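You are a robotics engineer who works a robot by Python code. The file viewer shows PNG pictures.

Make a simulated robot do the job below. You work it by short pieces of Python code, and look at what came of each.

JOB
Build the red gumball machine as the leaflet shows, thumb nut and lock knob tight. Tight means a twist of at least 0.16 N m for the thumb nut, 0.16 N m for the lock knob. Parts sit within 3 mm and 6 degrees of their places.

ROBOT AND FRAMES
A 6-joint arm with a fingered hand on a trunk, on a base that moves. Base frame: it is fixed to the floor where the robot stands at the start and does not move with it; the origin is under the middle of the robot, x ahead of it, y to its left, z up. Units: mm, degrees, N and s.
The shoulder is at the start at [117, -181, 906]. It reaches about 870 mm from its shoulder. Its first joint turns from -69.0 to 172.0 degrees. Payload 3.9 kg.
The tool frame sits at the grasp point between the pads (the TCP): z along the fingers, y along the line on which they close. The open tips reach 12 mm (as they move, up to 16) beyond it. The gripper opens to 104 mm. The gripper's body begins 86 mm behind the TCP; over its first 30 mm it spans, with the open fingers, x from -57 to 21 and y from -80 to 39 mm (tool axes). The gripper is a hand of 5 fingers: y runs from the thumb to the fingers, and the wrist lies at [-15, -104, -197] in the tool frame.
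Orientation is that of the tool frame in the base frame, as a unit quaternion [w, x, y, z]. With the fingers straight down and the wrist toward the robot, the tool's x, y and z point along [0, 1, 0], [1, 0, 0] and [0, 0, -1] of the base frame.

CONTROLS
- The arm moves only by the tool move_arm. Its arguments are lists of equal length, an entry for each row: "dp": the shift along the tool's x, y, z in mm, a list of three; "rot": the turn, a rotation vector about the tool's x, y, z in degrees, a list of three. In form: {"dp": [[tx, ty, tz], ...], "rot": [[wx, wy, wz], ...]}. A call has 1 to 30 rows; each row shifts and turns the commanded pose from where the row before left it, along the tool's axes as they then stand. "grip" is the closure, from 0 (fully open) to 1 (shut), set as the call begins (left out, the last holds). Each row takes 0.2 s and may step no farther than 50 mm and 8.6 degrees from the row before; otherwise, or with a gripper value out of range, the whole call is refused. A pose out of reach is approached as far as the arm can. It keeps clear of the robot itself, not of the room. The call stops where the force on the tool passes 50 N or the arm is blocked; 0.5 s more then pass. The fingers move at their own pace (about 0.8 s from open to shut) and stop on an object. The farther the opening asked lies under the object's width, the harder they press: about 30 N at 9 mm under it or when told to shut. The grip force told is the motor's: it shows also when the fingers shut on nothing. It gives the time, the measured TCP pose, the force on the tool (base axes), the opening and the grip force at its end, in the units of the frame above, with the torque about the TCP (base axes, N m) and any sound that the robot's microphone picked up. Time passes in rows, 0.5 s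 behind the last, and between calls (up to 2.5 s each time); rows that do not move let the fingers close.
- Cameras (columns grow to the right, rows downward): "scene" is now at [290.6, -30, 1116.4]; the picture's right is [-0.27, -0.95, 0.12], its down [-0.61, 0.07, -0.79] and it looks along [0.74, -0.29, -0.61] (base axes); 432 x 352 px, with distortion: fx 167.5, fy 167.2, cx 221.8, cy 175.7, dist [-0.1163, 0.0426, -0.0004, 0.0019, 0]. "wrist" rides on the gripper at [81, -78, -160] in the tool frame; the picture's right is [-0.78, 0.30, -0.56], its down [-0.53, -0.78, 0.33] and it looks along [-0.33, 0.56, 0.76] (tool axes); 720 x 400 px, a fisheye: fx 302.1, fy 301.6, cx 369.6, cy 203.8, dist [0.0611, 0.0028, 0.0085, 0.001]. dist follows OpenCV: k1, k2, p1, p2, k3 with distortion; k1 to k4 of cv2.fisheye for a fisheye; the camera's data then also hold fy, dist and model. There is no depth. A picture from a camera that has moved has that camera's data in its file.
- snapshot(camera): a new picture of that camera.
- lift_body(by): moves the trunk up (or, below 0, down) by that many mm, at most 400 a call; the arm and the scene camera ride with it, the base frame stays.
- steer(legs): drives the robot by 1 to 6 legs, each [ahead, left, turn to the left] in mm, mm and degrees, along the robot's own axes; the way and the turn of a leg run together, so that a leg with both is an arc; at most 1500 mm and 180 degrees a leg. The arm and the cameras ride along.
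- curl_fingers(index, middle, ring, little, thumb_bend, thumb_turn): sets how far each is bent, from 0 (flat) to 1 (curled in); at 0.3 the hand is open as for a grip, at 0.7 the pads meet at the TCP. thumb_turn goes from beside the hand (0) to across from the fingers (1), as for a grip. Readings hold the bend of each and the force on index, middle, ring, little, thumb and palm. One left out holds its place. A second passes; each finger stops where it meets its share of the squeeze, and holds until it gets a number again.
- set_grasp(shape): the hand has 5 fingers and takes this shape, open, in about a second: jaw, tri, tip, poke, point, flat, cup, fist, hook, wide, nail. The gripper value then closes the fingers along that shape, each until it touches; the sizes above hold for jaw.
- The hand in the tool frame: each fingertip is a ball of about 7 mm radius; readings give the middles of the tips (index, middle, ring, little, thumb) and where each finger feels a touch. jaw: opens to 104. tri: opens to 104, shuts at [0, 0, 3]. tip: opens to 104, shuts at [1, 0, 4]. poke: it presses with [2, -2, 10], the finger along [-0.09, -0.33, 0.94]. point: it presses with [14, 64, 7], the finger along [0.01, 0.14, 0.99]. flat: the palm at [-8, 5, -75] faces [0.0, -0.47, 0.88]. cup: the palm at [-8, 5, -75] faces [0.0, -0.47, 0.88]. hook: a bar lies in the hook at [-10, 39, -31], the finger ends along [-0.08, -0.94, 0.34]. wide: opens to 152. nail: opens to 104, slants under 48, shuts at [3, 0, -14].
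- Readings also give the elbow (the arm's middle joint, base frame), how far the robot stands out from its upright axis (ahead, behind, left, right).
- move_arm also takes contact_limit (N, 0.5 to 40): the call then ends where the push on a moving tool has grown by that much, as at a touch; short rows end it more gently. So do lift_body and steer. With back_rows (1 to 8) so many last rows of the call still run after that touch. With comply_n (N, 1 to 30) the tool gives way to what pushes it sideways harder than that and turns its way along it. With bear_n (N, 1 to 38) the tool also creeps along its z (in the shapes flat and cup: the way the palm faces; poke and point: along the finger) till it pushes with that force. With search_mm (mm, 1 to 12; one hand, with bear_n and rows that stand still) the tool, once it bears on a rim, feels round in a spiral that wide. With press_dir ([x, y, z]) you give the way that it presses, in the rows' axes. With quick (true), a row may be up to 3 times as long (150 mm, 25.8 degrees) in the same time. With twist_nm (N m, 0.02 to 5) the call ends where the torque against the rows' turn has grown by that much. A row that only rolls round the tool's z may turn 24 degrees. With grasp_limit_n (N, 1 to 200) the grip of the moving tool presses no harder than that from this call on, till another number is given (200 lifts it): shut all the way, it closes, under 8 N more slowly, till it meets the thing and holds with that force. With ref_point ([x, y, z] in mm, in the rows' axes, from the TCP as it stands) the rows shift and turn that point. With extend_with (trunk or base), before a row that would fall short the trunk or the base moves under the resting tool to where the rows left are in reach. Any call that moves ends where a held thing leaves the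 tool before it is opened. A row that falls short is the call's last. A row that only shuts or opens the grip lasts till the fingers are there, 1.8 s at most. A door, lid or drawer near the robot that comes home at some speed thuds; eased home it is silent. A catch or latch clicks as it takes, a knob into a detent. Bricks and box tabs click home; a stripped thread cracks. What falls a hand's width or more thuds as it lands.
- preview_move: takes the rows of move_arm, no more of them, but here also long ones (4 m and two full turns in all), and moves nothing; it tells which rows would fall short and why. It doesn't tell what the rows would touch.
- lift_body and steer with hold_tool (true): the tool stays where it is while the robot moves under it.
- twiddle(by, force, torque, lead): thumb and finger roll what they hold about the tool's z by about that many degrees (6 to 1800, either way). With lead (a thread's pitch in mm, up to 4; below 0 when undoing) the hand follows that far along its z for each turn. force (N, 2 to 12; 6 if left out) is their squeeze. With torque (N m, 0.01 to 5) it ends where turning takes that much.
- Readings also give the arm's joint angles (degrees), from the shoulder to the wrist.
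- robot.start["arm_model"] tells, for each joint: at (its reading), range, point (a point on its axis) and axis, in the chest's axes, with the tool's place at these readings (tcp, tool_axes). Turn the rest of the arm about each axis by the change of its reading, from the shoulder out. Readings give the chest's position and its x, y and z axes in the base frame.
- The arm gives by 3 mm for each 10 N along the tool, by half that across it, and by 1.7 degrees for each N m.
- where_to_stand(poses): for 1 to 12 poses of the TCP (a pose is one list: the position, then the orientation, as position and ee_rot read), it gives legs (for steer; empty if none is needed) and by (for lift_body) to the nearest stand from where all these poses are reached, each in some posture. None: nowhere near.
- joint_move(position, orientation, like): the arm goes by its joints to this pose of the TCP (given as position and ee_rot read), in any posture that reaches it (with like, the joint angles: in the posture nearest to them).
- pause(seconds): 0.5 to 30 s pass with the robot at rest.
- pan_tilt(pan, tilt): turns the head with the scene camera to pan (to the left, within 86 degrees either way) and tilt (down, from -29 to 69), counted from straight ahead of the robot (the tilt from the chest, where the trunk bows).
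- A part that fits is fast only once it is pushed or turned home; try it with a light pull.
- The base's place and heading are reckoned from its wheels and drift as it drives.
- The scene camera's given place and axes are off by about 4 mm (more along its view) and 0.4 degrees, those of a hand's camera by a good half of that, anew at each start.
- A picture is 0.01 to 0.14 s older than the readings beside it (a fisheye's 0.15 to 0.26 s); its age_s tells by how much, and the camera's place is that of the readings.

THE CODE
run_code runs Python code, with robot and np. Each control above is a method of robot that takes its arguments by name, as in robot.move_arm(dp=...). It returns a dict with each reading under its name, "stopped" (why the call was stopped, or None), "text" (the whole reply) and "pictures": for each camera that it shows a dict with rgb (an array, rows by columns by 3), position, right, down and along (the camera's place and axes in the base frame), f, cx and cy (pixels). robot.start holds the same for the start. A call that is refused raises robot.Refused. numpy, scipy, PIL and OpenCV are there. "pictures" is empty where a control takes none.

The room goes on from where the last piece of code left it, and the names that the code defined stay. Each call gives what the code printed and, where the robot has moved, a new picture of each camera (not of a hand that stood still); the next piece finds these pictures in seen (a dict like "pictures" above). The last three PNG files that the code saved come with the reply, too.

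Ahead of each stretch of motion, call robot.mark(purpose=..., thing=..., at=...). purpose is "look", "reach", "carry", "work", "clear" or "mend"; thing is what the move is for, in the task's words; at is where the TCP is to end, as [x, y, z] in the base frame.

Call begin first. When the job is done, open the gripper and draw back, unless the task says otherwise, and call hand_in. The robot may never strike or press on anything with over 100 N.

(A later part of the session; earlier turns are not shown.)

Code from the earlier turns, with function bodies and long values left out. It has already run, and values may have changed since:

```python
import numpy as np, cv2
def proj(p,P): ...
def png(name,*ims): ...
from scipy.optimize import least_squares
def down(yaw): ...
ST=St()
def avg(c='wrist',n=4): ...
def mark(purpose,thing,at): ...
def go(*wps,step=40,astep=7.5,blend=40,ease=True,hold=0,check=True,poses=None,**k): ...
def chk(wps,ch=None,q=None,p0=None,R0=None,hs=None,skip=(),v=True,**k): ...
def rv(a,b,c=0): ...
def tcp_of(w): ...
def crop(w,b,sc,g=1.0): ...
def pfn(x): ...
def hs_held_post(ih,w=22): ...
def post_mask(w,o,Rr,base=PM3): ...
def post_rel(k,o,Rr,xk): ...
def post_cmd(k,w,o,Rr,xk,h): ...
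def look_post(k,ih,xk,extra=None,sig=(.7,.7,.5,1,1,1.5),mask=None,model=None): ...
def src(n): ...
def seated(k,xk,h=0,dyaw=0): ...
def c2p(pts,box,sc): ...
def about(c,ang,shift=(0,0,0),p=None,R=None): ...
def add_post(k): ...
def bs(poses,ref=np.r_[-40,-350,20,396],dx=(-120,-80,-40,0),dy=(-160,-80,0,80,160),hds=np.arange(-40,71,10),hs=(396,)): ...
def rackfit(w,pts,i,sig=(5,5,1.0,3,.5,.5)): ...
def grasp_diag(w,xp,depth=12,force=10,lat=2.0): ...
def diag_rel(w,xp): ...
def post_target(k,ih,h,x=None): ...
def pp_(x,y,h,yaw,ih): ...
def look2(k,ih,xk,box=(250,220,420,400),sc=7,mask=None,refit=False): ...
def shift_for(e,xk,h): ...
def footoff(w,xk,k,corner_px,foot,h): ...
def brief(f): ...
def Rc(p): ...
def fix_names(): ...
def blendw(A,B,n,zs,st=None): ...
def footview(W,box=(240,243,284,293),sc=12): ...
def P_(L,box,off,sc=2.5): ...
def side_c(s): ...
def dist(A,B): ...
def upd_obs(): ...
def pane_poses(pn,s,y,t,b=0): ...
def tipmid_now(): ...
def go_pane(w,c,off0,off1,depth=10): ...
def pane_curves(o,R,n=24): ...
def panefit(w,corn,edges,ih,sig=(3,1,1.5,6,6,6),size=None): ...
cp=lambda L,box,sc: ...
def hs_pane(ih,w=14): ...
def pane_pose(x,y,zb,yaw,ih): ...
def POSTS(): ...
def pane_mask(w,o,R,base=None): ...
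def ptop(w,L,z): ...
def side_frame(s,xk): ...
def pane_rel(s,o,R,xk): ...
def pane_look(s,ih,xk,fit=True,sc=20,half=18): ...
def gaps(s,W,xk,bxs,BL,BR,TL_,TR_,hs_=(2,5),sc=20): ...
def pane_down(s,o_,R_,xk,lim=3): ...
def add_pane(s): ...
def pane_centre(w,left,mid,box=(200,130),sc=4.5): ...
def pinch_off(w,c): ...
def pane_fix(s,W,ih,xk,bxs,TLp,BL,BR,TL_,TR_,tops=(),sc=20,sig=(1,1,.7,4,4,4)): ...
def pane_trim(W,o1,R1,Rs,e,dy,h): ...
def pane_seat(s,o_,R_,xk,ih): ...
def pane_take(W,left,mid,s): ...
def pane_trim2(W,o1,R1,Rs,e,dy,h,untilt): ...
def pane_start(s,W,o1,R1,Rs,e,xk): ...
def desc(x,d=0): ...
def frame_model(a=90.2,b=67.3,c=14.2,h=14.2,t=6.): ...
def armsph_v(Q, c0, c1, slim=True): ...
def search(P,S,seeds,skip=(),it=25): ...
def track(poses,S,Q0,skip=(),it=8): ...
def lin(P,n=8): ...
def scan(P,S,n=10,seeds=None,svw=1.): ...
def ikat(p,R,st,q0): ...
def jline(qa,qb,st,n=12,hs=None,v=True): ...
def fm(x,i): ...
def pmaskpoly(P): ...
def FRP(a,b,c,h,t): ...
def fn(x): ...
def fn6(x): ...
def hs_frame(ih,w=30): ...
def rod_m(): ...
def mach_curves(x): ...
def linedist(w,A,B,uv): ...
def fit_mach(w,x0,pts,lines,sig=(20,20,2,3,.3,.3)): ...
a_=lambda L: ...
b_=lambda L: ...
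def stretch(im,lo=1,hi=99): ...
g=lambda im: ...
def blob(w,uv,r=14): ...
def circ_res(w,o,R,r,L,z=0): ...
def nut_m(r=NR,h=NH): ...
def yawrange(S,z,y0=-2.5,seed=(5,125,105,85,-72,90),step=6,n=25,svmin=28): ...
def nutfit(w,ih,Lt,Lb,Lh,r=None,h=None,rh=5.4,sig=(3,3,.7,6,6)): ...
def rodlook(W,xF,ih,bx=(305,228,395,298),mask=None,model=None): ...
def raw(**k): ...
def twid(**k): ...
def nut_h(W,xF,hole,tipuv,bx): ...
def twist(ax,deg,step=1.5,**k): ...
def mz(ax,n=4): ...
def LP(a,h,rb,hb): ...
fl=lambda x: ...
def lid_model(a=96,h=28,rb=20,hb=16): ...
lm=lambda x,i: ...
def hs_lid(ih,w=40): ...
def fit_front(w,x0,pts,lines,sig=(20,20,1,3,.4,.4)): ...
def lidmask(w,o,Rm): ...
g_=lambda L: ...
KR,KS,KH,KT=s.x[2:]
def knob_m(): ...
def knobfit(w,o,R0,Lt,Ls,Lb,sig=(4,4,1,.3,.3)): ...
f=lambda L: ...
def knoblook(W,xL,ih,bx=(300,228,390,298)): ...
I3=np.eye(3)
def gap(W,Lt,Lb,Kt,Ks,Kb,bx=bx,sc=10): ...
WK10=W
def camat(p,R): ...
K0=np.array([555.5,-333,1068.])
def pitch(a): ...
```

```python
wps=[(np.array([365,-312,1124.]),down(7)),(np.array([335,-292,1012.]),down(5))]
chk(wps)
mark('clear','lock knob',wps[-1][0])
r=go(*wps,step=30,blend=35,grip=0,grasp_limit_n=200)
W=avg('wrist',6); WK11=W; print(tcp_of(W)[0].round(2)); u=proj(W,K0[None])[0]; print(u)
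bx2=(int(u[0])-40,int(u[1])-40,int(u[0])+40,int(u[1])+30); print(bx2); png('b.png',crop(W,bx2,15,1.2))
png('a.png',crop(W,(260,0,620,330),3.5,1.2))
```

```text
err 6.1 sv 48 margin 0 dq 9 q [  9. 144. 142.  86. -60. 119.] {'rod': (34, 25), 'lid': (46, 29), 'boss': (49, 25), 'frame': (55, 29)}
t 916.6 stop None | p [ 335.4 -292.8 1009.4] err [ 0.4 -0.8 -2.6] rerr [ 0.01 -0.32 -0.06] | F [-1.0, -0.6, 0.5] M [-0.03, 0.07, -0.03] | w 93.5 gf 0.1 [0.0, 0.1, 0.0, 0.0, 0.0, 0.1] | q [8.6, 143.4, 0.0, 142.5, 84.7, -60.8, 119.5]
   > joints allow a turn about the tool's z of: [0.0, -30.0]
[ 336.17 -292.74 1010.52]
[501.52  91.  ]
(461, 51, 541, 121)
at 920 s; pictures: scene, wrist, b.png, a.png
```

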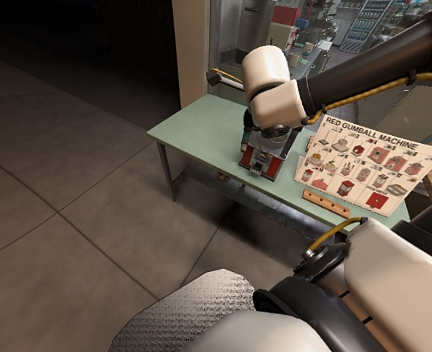

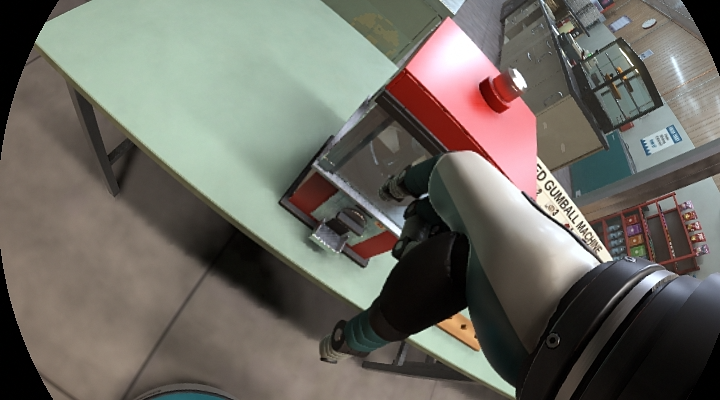

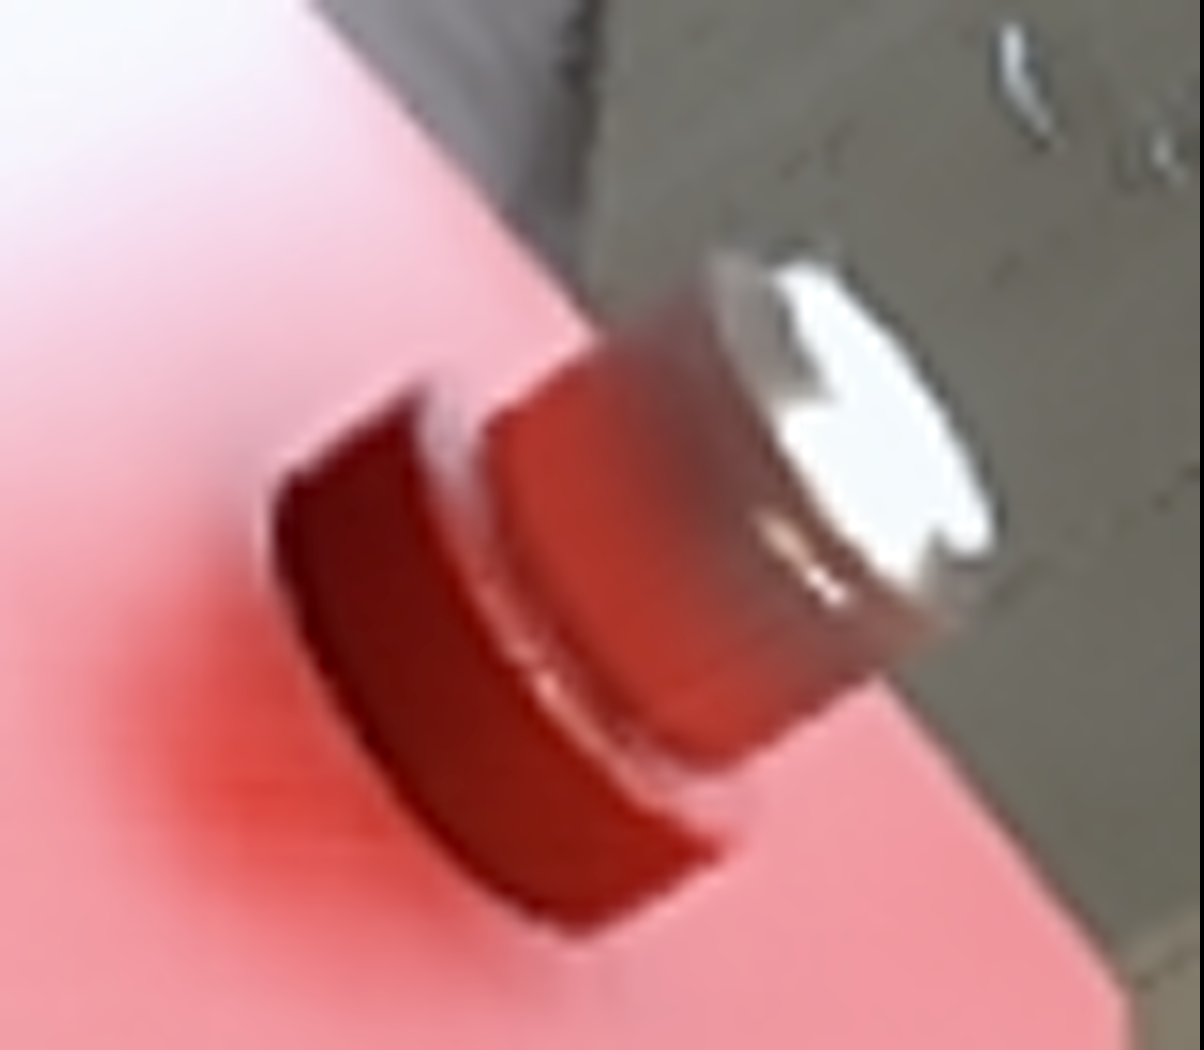

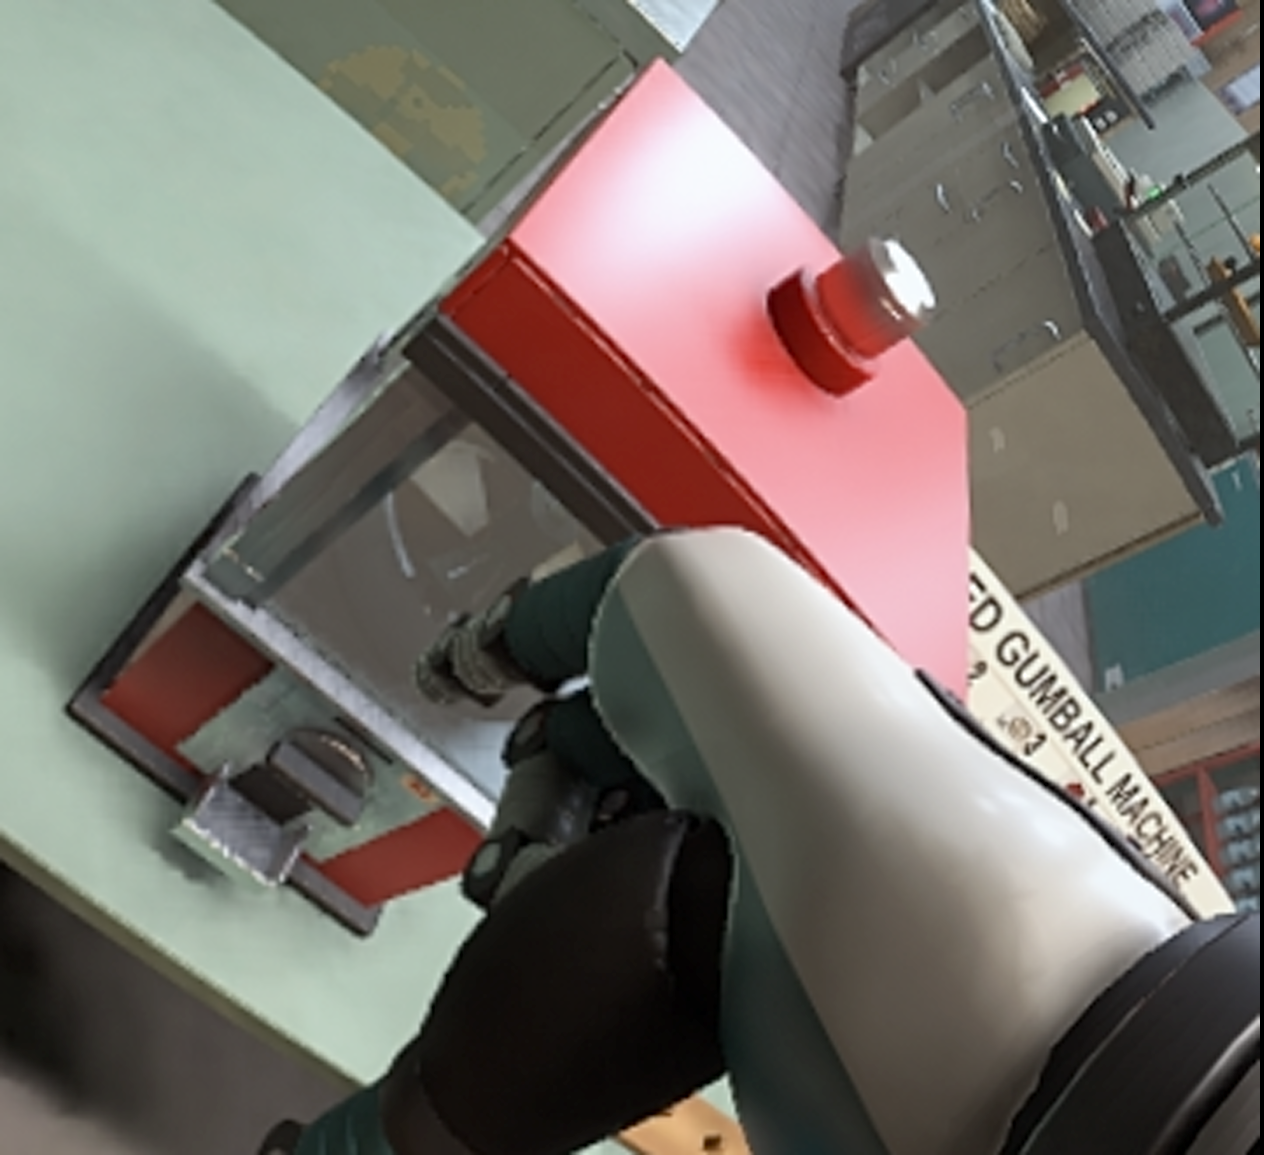

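```python
V=[(WK10,(260,220,380,320),10,[(398,500),(418,410),(462,345),(530,300),(590,292),(412,600),(460,690),(540,752),(640,772),(730,755)],[(347,540),(362,445),(400,385),(372,660),(440,745),(520,785),(580,792)],
 [(640,460),(675,370),(775,323),(870,370),(922,480),(885,590),(795,632),(700,592),(652,530)],[(468,510),(485,440),(535,382),(485,600),(545,675),(630,708)]),
 (WK11,bx2,15,[(415,410),(432,500),(478,610),(550,720),(640,808),(710,842)],[(272,520),(292,620),(350,735),(440,850),(520,920),(570,938)],
 [(790,262),(840,290),(910,370),(970,470),(990,530)],[(480,450),(490,530),(530,625),(600,715),(670,765),(710,770)])]
def res(x):
    out=[]
    for i,(w,b_,sc,Lt,Lb,Kt,Kb) in enumerate(V):
        o=np.array([x[0],x[1],x[2]])+(x[7:10] if i else 0); k=o+[x[3],x[4],x[5]]
        out+=circ_res(w,o,I3,19.8,cp(Lt,b_,sc))+circ_res(w,o,I3,19.8,cp(Lb,b_,sc),-x[6])+circ_res(w,k,I3,KR,cp(Kb,b_,sc))+circ_res(w,k,I3,KT,cp(Kt,b_,sc),x[10])
    return np.r_[out,(x[2]-1067.6)*.3,x[7:10]*.1]
s=least_squares(res,[555.5,-333,1067.6,0,0,0,13,0,0,0,KH]); print('boss',s.x[:3].round(1),'knob offset',s.x[3:5].round(2),'gap %.2f'%s.x[5],'boss h %.1f knob h %.1f'%(s.x[6],s.x[10]),'res',np.abs(s.fun).max().round(2))
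S=avg('scene',4); png('a.png',crop(S,(130,80,432,240),4,1.2))
```

```text
boss [ 556.8 -333.4 1067.7] knob offset [-0.23 -0.34] gap 1.64 boss h 12.5 knob h 24.2 res 0.83
at 923 s; pictures: a.png
```

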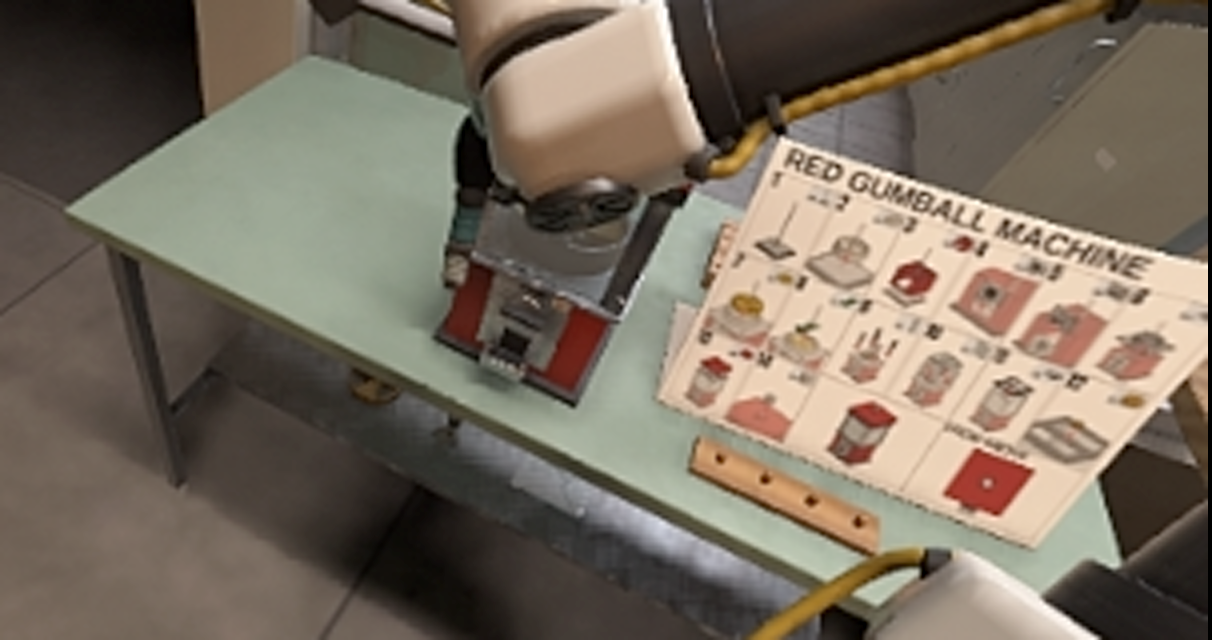

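```python
names=[k for k in globals() if k.startswith('WK')]; print(names)
for k in names:
    w=globals()[k]
    if isinstance(w,dict) and 'rgb' in w: print(k,np.round(tcp_of(w)[0],1))
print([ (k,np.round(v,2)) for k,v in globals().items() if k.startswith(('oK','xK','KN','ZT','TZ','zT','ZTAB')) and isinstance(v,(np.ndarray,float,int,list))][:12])
ims=[globals()[k]['rgb'] for k in names[:6] if isinstance(globals()[k],dict)]
if len(ims)>=4: png('a.png',np.vstack([np.hstack(ims[:2]),np.hstack(ims[2:4])]))
```

```text
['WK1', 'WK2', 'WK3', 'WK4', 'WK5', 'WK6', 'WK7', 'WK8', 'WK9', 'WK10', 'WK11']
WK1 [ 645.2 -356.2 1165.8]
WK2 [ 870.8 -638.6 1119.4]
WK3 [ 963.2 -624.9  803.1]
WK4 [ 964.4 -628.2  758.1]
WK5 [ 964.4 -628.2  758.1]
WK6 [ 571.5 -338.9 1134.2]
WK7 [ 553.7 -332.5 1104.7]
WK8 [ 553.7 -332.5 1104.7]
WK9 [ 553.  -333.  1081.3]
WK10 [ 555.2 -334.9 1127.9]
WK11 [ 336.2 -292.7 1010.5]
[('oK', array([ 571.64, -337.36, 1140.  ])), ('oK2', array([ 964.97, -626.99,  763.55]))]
at 923 s; pictures: a.png
```

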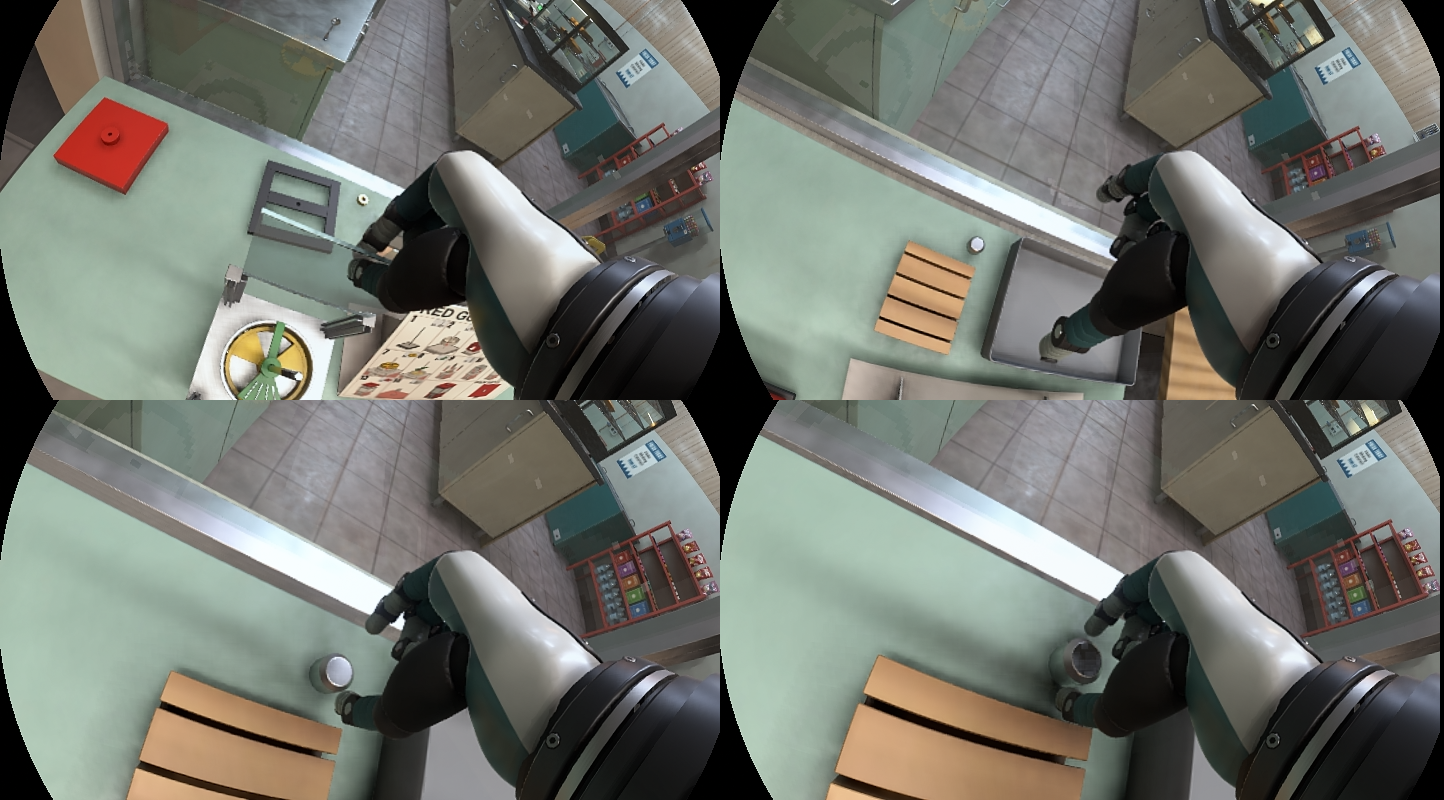

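Request:
hand_in()

```text
Handed in.
```

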